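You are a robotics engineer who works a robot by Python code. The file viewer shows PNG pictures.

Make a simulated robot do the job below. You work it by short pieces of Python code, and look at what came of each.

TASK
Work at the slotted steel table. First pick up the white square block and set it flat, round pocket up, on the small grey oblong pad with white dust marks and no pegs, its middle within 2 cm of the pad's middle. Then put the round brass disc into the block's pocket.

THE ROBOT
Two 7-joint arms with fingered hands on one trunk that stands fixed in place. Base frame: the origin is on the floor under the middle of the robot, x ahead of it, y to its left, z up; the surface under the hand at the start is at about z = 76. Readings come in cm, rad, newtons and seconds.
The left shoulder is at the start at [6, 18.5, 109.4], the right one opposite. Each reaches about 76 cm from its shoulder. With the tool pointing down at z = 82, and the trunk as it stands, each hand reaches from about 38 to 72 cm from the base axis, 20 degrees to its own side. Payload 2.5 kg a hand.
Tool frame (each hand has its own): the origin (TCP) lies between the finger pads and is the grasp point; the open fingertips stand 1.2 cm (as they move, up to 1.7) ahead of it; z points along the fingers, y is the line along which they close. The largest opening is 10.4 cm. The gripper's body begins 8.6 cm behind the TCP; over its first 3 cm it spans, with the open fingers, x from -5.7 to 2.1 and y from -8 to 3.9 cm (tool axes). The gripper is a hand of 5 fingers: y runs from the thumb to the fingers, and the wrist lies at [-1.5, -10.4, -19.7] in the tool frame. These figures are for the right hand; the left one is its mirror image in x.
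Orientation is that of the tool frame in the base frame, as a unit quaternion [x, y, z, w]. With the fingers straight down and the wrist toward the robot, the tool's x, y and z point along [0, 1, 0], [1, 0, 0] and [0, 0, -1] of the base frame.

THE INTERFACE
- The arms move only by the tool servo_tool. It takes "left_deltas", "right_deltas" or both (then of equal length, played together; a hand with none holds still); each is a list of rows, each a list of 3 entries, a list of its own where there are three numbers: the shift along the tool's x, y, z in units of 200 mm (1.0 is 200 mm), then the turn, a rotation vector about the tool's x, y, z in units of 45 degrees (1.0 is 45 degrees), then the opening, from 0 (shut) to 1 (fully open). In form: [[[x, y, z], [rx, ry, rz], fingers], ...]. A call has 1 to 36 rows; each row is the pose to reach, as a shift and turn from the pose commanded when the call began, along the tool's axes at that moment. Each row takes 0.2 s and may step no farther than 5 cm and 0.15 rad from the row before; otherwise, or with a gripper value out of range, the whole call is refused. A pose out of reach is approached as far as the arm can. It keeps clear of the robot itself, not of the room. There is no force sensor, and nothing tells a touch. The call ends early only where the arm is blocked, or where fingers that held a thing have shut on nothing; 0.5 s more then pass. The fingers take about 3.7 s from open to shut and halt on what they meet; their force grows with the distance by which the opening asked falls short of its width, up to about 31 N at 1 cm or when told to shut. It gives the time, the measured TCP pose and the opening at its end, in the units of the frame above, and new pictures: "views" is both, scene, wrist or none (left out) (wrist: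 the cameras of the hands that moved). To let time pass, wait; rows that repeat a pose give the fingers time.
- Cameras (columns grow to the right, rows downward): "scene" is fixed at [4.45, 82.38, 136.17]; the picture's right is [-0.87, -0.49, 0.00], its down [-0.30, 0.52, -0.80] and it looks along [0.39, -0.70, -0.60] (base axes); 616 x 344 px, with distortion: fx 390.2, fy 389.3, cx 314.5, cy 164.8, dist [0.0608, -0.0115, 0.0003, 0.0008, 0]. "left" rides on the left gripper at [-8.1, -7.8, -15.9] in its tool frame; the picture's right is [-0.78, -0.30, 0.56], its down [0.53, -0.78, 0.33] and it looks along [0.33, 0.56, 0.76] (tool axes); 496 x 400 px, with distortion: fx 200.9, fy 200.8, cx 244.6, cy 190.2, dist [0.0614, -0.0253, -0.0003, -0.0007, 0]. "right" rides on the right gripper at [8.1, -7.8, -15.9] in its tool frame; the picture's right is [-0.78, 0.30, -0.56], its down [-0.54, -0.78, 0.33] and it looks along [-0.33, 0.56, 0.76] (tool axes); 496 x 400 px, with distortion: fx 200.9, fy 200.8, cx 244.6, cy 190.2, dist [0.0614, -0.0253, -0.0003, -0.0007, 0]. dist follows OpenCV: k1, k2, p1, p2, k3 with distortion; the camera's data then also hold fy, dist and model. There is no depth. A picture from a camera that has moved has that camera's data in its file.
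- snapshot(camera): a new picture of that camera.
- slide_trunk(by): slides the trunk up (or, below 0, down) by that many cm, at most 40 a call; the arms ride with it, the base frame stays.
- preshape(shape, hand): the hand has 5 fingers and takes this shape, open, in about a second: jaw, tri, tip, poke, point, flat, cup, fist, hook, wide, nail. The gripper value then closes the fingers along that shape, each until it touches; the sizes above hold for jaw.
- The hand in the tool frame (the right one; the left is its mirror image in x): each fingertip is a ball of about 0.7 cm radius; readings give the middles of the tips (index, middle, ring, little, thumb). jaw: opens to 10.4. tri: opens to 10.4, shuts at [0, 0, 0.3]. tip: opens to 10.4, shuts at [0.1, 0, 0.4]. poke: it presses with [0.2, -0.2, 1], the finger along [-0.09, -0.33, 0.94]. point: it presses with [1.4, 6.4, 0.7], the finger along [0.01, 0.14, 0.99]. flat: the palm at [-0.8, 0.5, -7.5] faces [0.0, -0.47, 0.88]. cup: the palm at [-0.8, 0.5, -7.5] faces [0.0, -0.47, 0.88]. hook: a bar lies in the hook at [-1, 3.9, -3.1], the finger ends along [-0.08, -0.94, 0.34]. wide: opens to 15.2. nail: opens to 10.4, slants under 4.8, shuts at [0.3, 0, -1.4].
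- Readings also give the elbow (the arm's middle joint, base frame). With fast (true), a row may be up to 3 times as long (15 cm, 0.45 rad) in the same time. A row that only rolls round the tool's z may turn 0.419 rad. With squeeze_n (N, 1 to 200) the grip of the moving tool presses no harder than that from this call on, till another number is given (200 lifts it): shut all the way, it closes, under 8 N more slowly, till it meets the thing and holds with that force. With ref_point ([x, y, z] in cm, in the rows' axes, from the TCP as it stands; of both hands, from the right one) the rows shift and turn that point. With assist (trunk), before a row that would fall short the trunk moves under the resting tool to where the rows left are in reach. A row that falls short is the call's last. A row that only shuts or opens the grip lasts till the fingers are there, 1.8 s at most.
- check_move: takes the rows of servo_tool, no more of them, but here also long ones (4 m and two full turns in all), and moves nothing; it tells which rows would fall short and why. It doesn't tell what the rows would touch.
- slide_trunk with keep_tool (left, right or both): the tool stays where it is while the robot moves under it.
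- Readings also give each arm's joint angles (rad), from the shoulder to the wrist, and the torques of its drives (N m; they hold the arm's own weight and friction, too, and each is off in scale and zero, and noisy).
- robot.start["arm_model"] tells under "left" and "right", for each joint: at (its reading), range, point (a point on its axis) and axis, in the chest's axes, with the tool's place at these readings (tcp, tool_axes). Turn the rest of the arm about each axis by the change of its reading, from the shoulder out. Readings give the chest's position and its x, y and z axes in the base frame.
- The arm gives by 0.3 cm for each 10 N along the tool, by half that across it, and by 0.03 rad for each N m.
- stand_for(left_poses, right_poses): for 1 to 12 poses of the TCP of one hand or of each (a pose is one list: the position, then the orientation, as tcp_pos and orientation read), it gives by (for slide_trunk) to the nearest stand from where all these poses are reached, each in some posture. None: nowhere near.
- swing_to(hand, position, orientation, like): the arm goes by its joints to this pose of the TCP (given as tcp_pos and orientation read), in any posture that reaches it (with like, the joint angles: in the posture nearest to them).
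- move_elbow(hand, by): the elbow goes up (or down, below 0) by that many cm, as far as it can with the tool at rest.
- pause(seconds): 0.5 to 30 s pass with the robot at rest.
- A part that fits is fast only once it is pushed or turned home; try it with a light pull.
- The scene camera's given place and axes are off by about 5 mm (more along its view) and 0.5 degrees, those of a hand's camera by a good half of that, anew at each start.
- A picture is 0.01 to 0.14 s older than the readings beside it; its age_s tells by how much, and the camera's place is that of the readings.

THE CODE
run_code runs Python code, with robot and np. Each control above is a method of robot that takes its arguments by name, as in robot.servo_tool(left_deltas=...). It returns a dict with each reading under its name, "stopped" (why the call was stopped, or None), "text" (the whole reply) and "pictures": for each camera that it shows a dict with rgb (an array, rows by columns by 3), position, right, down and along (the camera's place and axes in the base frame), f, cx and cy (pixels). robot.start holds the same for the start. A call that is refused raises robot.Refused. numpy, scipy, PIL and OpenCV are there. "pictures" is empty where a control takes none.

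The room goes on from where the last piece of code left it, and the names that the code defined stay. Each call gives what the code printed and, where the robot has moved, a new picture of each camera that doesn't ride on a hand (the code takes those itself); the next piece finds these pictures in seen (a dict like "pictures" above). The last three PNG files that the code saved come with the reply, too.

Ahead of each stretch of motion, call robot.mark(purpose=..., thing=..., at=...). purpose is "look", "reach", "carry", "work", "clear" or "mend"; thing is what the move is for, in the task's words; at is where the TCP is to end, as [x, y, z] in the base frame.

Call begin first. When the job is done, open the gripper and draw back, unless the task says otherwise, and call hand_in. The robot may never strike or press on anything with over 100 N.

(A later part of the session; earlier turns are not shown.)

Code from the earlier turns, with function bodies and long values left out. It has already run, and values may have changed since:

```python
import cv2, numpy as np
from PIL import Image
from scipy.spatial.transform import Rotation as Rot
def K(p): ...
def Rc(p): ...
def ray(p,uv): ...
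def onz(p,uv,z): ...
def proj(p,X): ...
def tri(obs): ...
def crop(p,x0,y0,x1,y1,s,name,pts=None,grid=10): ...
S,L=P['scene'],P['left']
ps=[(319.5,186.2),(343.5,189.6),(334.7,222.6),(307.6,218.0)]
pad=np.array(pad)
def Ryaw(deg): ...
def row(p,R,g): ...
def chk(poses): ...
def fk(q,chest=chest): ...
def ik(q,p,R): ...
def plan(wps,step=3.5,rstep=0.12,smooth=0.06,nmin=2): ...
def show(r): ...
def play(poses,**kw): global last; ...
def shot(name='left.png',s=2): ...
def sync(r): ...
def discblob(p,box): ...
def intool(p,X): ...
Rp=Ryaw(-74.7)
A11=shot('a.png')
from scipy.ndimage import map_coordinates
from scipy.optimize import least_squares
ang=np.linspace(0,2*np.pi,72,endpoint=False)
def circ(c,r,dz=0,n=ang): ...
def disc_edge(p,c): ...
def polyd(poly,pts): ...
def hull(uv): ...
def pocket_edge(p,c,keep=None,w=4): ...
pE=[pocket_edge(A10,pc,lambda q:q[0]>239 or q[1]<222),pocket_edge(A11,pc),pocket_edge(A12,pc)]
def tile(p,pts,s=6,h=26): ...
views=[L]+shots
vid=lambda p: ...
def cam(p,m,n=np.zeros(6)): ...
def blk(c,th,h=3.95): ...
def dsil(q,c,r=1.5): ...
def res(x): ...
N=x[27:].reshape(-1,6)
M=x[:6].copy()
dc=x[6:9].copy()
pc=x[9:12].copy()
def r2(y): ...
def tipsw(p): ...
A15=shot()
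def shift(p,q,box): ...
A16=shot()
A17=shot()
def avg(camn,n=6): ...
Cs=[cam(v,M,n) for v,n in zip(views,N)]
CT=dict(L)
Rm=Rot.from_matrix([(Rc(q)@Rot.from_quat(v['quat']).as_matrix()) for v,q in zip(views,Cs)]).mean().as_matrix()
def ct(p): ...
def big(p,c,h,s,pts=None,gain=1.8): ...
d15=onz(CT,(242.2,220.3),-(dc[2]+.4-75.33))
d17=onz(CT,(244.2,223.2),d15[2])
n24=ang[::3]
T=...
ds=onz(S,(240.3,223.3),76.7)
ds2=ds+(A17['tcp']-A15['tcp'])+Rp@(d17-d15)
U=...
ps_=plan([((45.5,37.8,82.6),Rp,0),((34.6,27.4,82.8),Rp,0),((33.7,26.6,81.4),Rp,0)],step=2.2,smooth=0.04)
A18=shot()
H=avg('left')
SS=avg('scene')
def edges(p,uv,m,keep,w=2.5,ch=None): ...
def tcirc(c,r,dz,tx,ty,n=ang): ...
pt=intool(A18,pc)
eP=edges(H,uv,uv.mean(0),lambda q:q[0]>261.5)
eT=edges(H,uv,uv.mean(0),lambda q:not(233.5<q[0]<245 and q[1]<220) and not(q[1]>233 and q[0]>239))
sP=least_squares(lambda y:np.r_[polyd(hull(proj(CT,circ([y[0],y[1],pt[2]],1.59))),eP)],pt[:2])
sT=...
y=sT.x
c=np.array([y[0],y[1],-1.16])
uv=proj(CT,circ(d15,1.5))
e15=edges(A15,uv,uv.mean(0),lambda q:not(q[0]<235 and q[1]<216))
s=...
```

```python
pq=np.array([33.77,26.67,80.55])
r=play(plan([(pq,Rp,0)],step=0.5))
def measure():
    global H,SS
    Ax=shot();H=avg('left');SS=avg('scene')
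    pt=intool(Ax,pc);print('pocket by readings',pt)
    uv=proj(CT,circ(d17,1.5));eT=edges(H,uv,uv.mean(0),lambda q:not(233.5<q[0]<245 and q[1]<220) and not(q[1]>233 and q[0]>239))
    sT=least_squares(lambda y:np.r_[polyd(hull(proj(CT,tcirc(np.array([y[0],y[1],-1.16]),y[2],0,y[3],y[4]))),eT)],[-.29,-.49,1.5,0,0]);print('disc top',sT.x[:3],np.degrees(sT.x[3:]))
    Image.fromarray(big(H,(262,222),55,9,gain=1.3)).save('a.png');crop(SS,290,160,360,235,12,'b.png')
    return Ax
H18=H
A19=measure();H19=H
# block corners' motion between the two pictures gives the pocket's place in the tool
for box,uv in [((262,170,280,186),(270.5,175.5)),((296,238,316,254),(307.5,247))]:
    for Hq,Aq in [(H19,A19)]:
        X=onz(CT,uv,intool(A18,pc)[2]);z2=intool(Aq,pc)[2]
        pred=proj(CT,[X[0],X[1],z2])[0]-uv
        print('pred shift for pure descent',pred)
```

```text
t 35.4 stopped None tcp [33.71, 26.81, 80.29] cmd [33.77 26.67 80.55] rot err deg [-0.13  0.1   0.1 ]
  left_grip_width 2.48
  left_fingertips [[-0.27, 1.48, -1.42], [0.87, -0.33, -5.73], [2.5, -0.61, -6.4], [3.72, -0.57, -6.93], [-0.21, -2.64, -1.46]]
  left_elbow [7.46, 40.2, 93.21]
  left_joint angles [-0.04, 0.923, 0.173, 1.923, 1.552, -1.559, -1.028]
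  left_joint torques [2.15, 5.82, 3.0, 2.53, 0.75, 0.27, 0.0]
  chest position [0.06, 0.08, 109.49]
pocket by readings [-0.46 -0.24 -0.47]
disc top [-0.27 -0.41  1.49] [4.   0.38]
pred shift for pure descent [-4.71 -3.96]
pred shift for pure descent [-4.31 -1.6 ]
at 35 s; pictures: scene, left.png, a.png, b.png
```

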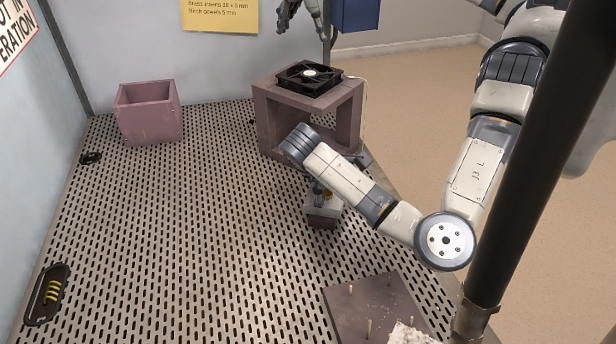

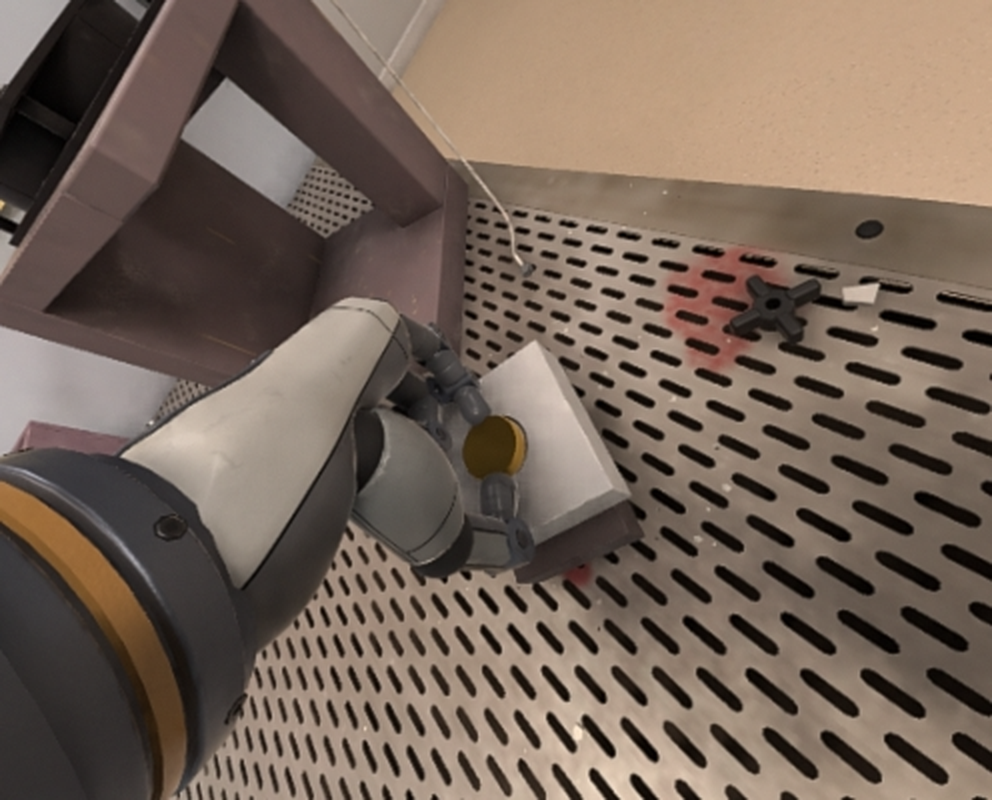

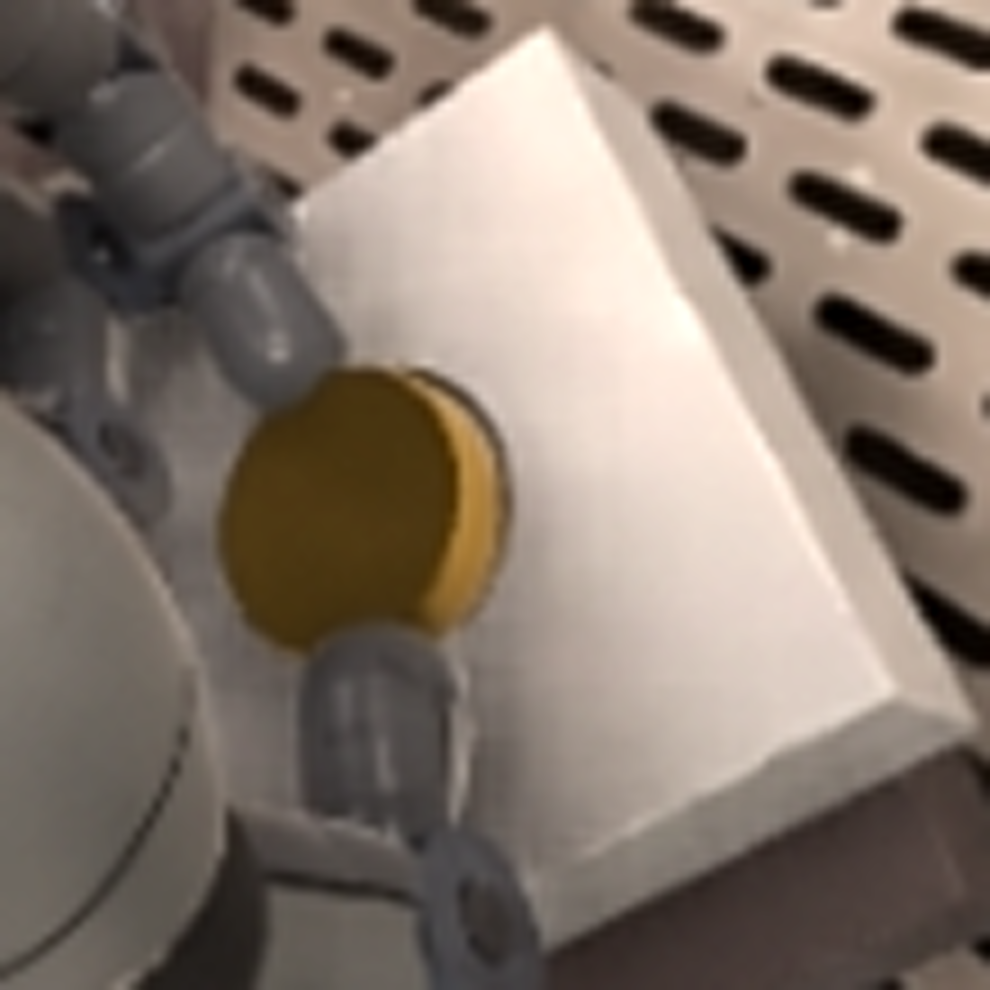

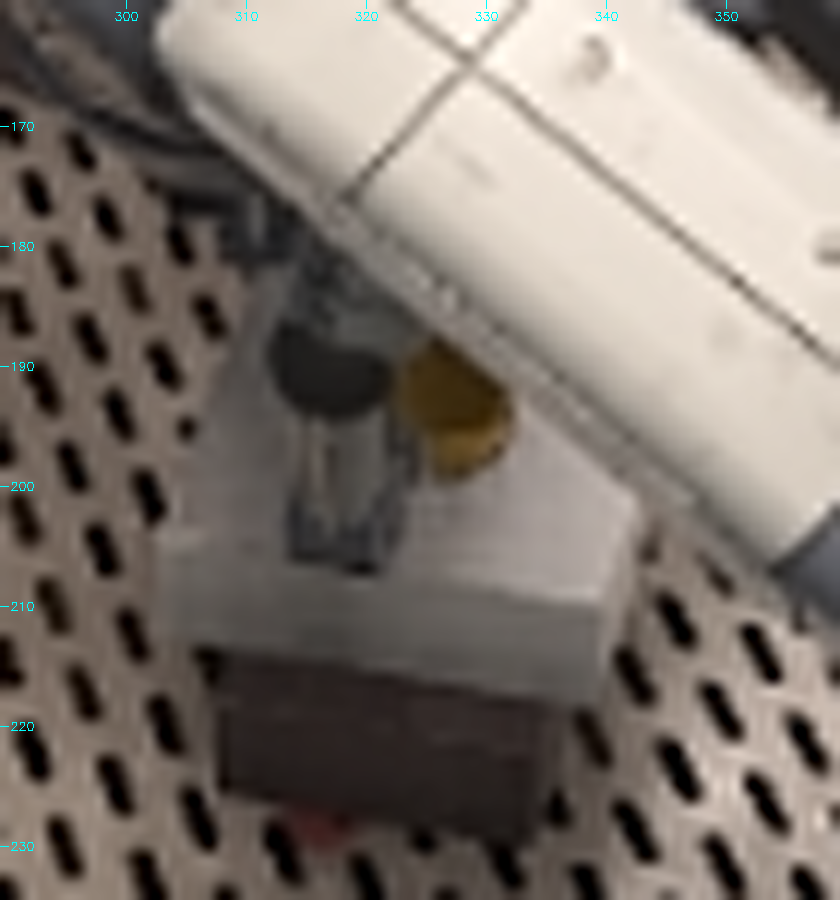

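```python
def pfit(H,z,c0):
    uv=proj(CT,circ([c0[0],c0[1],z],1.6));eP=edges(H,uv,uv.mean(0),lambda q:q[0]>253 and q[1]<232,w=1.3,ch=H['f32'].mean(2))
    s=least_squares(lambda y:polyd(hull(proj(CT,circ([y[0],y[1],z],1.59))),eP),c0);return s.x,eP
for z in (-0.3,-0.4):
    c,eP=pfit(H,z,(-.3,-.33));print(z,c)
    # from the two visible top corners, referred to the full view A11
    k=[onz(CT,u,z) for u in [(207+547.5/9-.5,167+26/9-.5),(207+897/9-.5,167+693/9-.5)]]
    z11=intool(A11,pc)[2];k11=[onz(CT,u,z11) for u in [(280.3,184),(315.2,248)]]
    s=least_squares(lambda y:polyd(hull(proj(CT,circ([y[0],y[1],z11],1.59))),pE[1]),[0,0])
    print([ (a-b)[:2]+s.x for a,b in zip(k,k11)])
cT=np.array([-.27,-.42,-1.16])
Image.fromarray(np.hstack([big(H,(248,224),30,12,[eP],gain=1.4),big(H,(248,224),30,12,[proj(CT,circ(cT,1.49,0,n24)),proj(CT,circ(cT,1.49,.8,n24)),proj(CT,circ([*c,z],1.59,0,n24))],gain=1.4)])).save('a.png')
print(shift(H18,H19,(240,258,262,278)),shift(H18,H19,(222,182,240,204)),shift(H18,H19,(246,212,259,236)))
```

```text
-0.3 [-0.27 -0.35]
[array([-0.24, -0.35]), array([-0.25, -0.36])]
-0.4 [-0.31 -0.4 ]
[array([-0.27, -0.42]), array([-0.27, -0.39])]
(array([-0.03, -0.02]), 0.966) (array([-0.56, -0.22]), 0.828) (array([-0.26,  0.09]), 0.995)
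at 35 s; pictures: a.png
```

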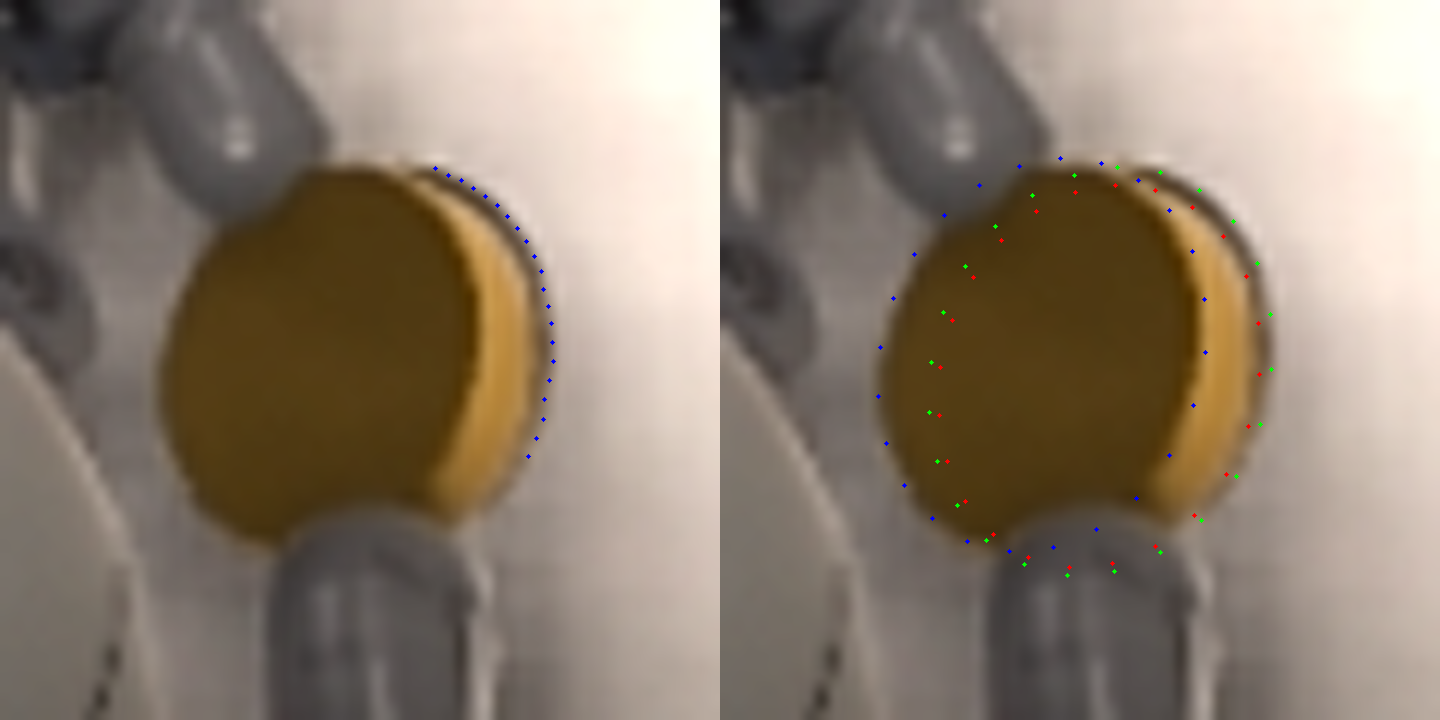

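```python
robot.mark(purpose='clear',thing='round brass disc',at=[33.7,26.7,80.4])
r=play([(pq,Rp,0.42)])
A20=shot();Image.fromarray(big(A20,(262,222),55,9,gain=1.3)).save('a.png')
crop(robot.snapshot(camera='scene')['pictures']['scene'],290,160,360,235,12,'b.png')
```

```text
t 36.7 stopped None tcp [33.72, 26.81, 80.32] cmd [33.77 26.67 80.55] rot err deg [-0.11 -0.02  0.1 ]
  left_grip_width 4.39
  left_fingertips [[-0.21, 2.91, -1.38], [0.92, -0.42, -4.8], [2.57, -0.59, -5.74], [3.6, -0.79, -6.14], [-0.09, -2.99, -1.51]]
  left_elbow [7.46, 40.2, 93.21]
  left_joint angles [-0.038, 0.923, 0.175, 1.923, 1.552, -1.559, -1.028]
  left_joint torques [2.14, 5.75, 2.9, 2.69, 0.76, 0.23, 0.04]
  chest position [0.06, 0.08, 109.49]
at 37 s; pictures: scene, left.png, a.png, b.png
```

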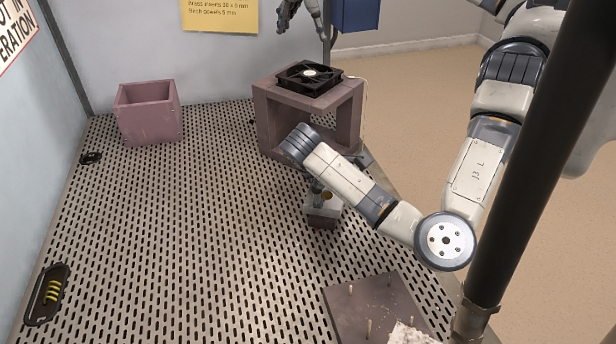

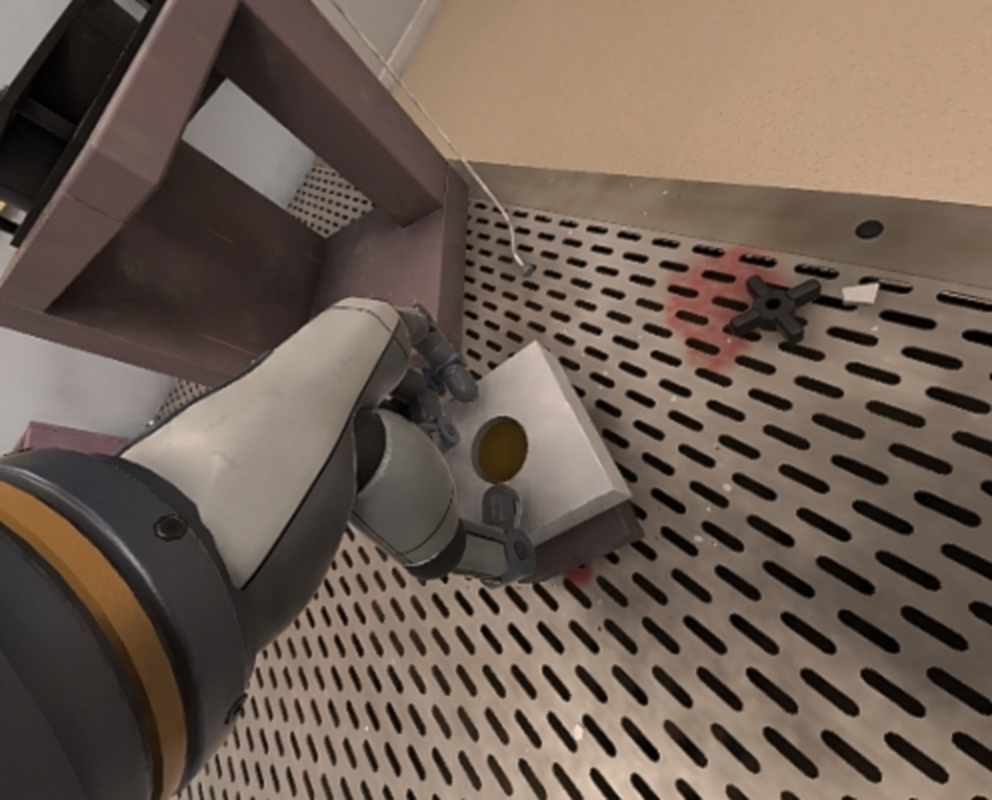

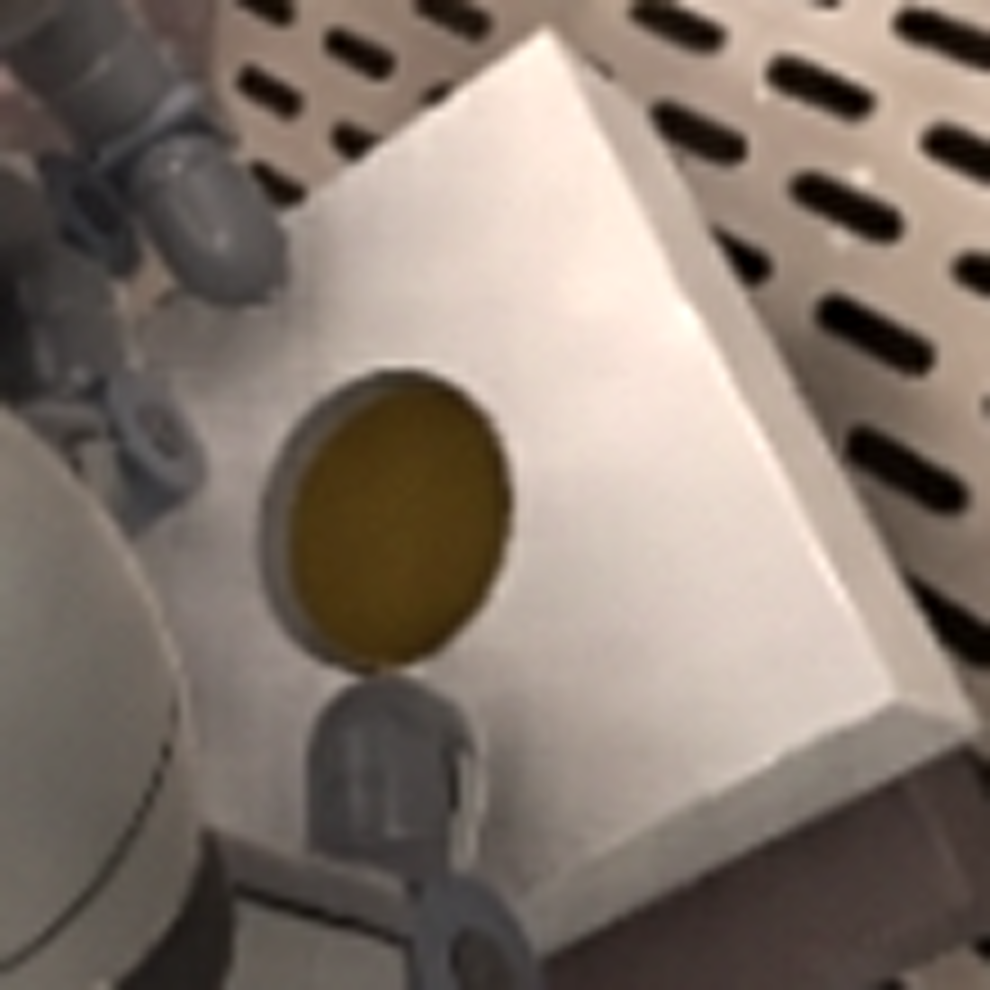

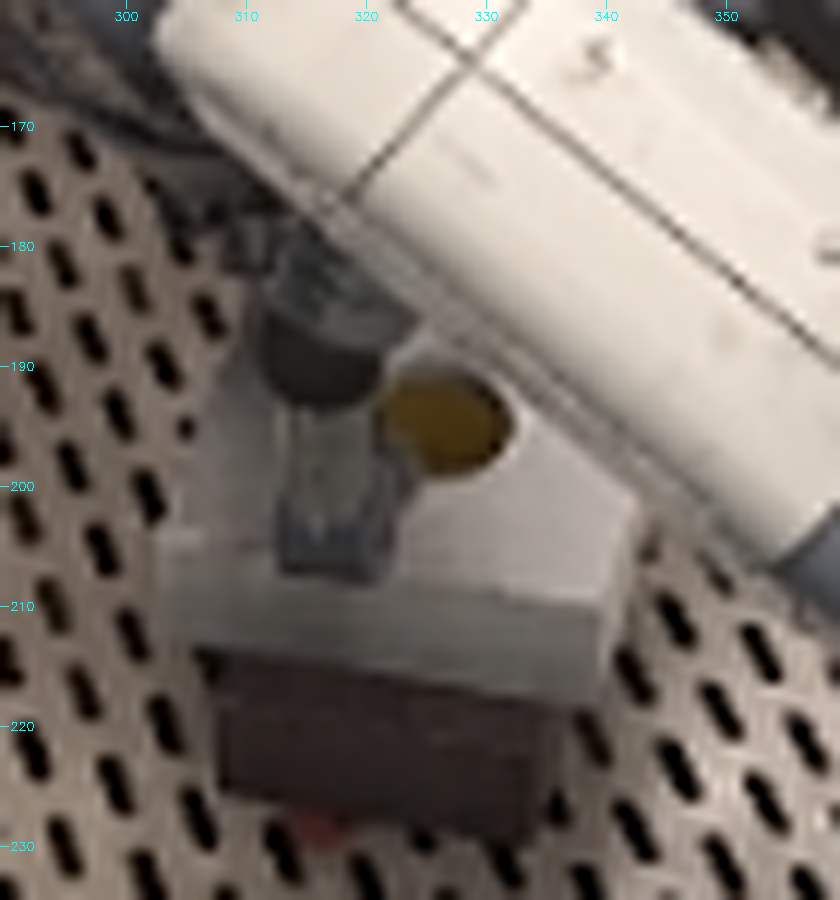

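```python
robot.mark(purpose='clear',thing='round brass disc',at=[40,39,95])
ps_=plan([((33.77,27.0,85),Rp,0.42),((36,33,91),Ryaw(-66),1.0),((40,39,95),Ryaw(-55),1.0)],step=2.8,smooth=0.05)
t=robot.check_move(left_deltas=[row(*x) for x in ps_])['text'];print(t)
if t.startswith('every'):
    r=play(ps_)
    A21=shot();q=cam(A21,M);print(proj(q,pc))
    u=proj(q,pc)[0].astype(int)
    Image.fromarray(big(A21,tuple(u),70,7,[proj(q,circ(pc,1.6,0,n24)),proj(q,circ(pc,1.5,-.4,n24))],gain=1.1)).save('a.png')
    crop(robot.snapshot(camera='scene')['pictures']['scene'],290,160,360,235,12,'b.png',pts=ps)
    print('block middle - pad middle',pc[:2]-pad.mean(0)[:2])
```

```text
every row is in reach
left fingertips at the last pose, as now bent (base frame): [[41.4, 36.5, 96.3], [40.4, 39.8, 99.7], [41.6, 40.9, 100.6], [42.4, 41.7, 101.1], [38.1, 41.4, 96.4]]
t 39.3 stopped None tcp [39.73, 38.91, 94.85] cmd [40. 39. 95.] rot err deg [0.01 0.36 0.02]
  left_grip_width 9.2
  left_fingertips [[0.05, 5.73, 0.19], [0.91, -0.42, -4.66], [2.49, -0.65, -5.58], [3.6, -0.79, -6.14], [-0.02, -6.04, 0.24]]
  left_elbow [12.9, 43.35, 102.25]
  left_joint angles [0.56, 1.194, 0.026, 1.461, 1.696, -1.749, -0.878]
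  left_joint torques [3.59, 8.03, 3.01, 1.96, 0.54, 0.27, 0.03]
  chest position [0.06, 0.08, 109.49]
[[354.81 165.93]]
block middle - pad middle [0.01 0.2 ]
at 42 s; pictures: scene, left.png, a.png, b.png
```

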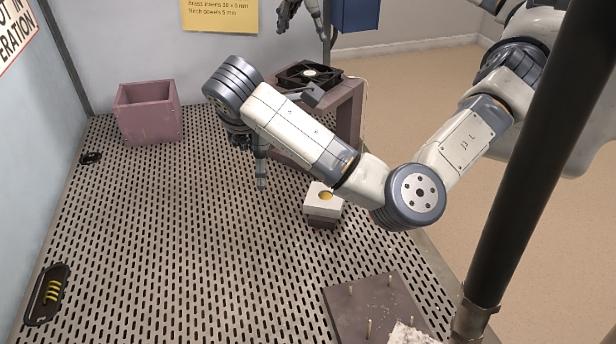

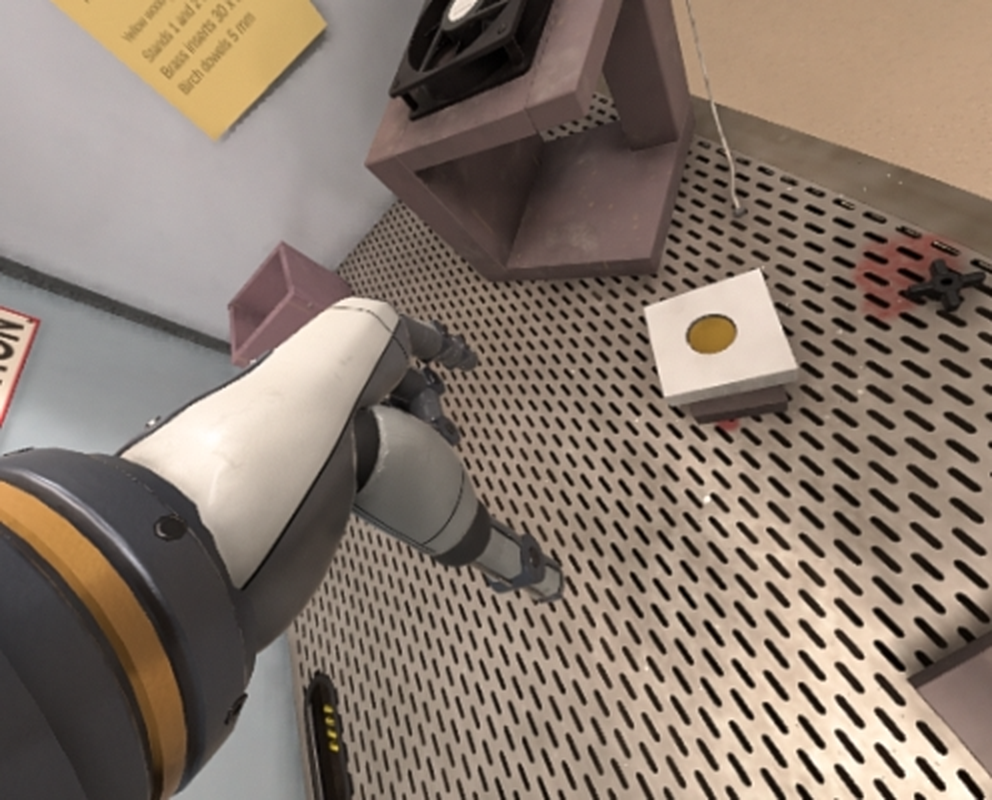

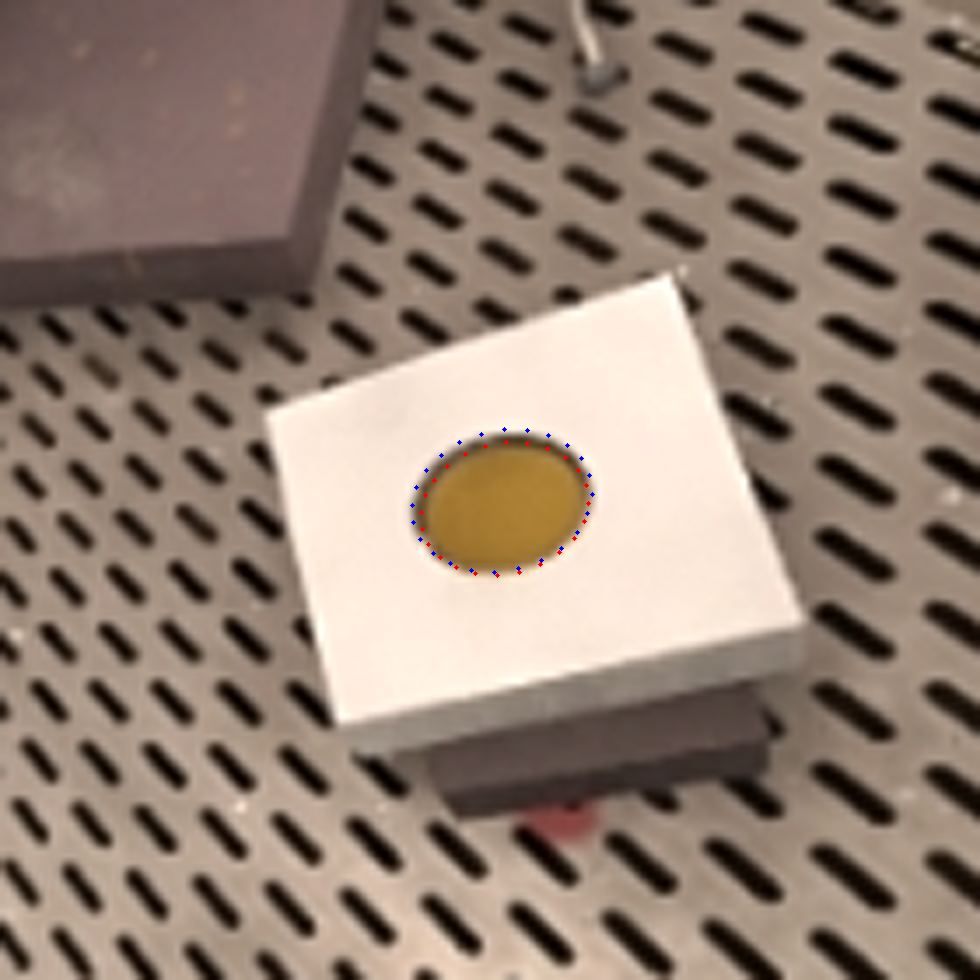

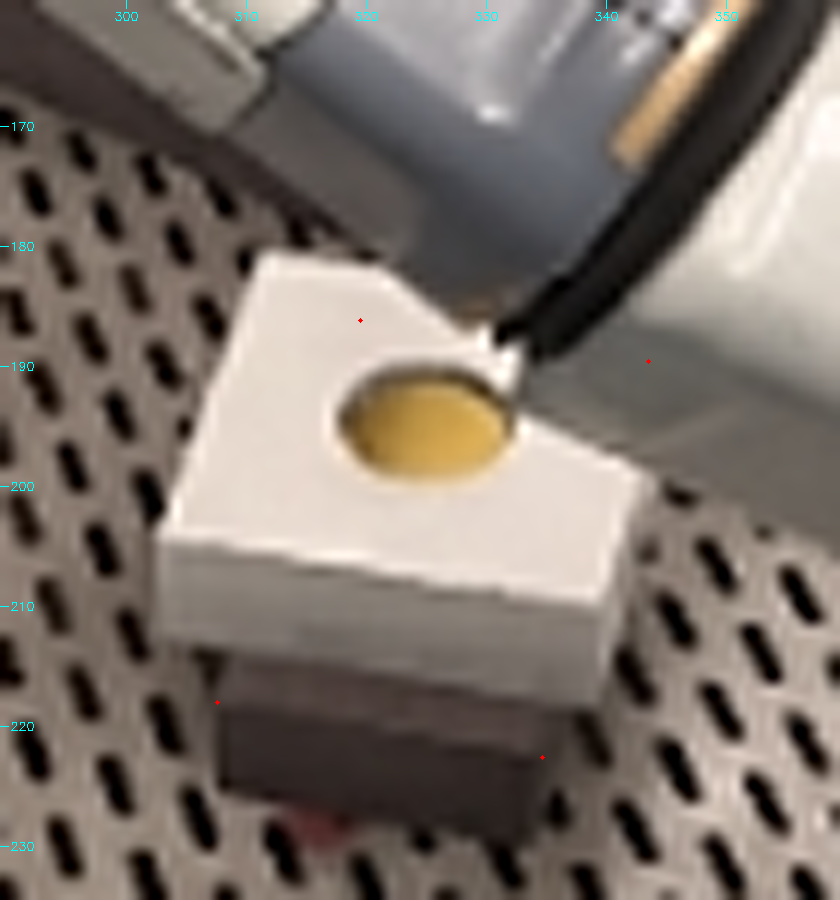

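Request:
hand_in()

```text
Handed in.
```

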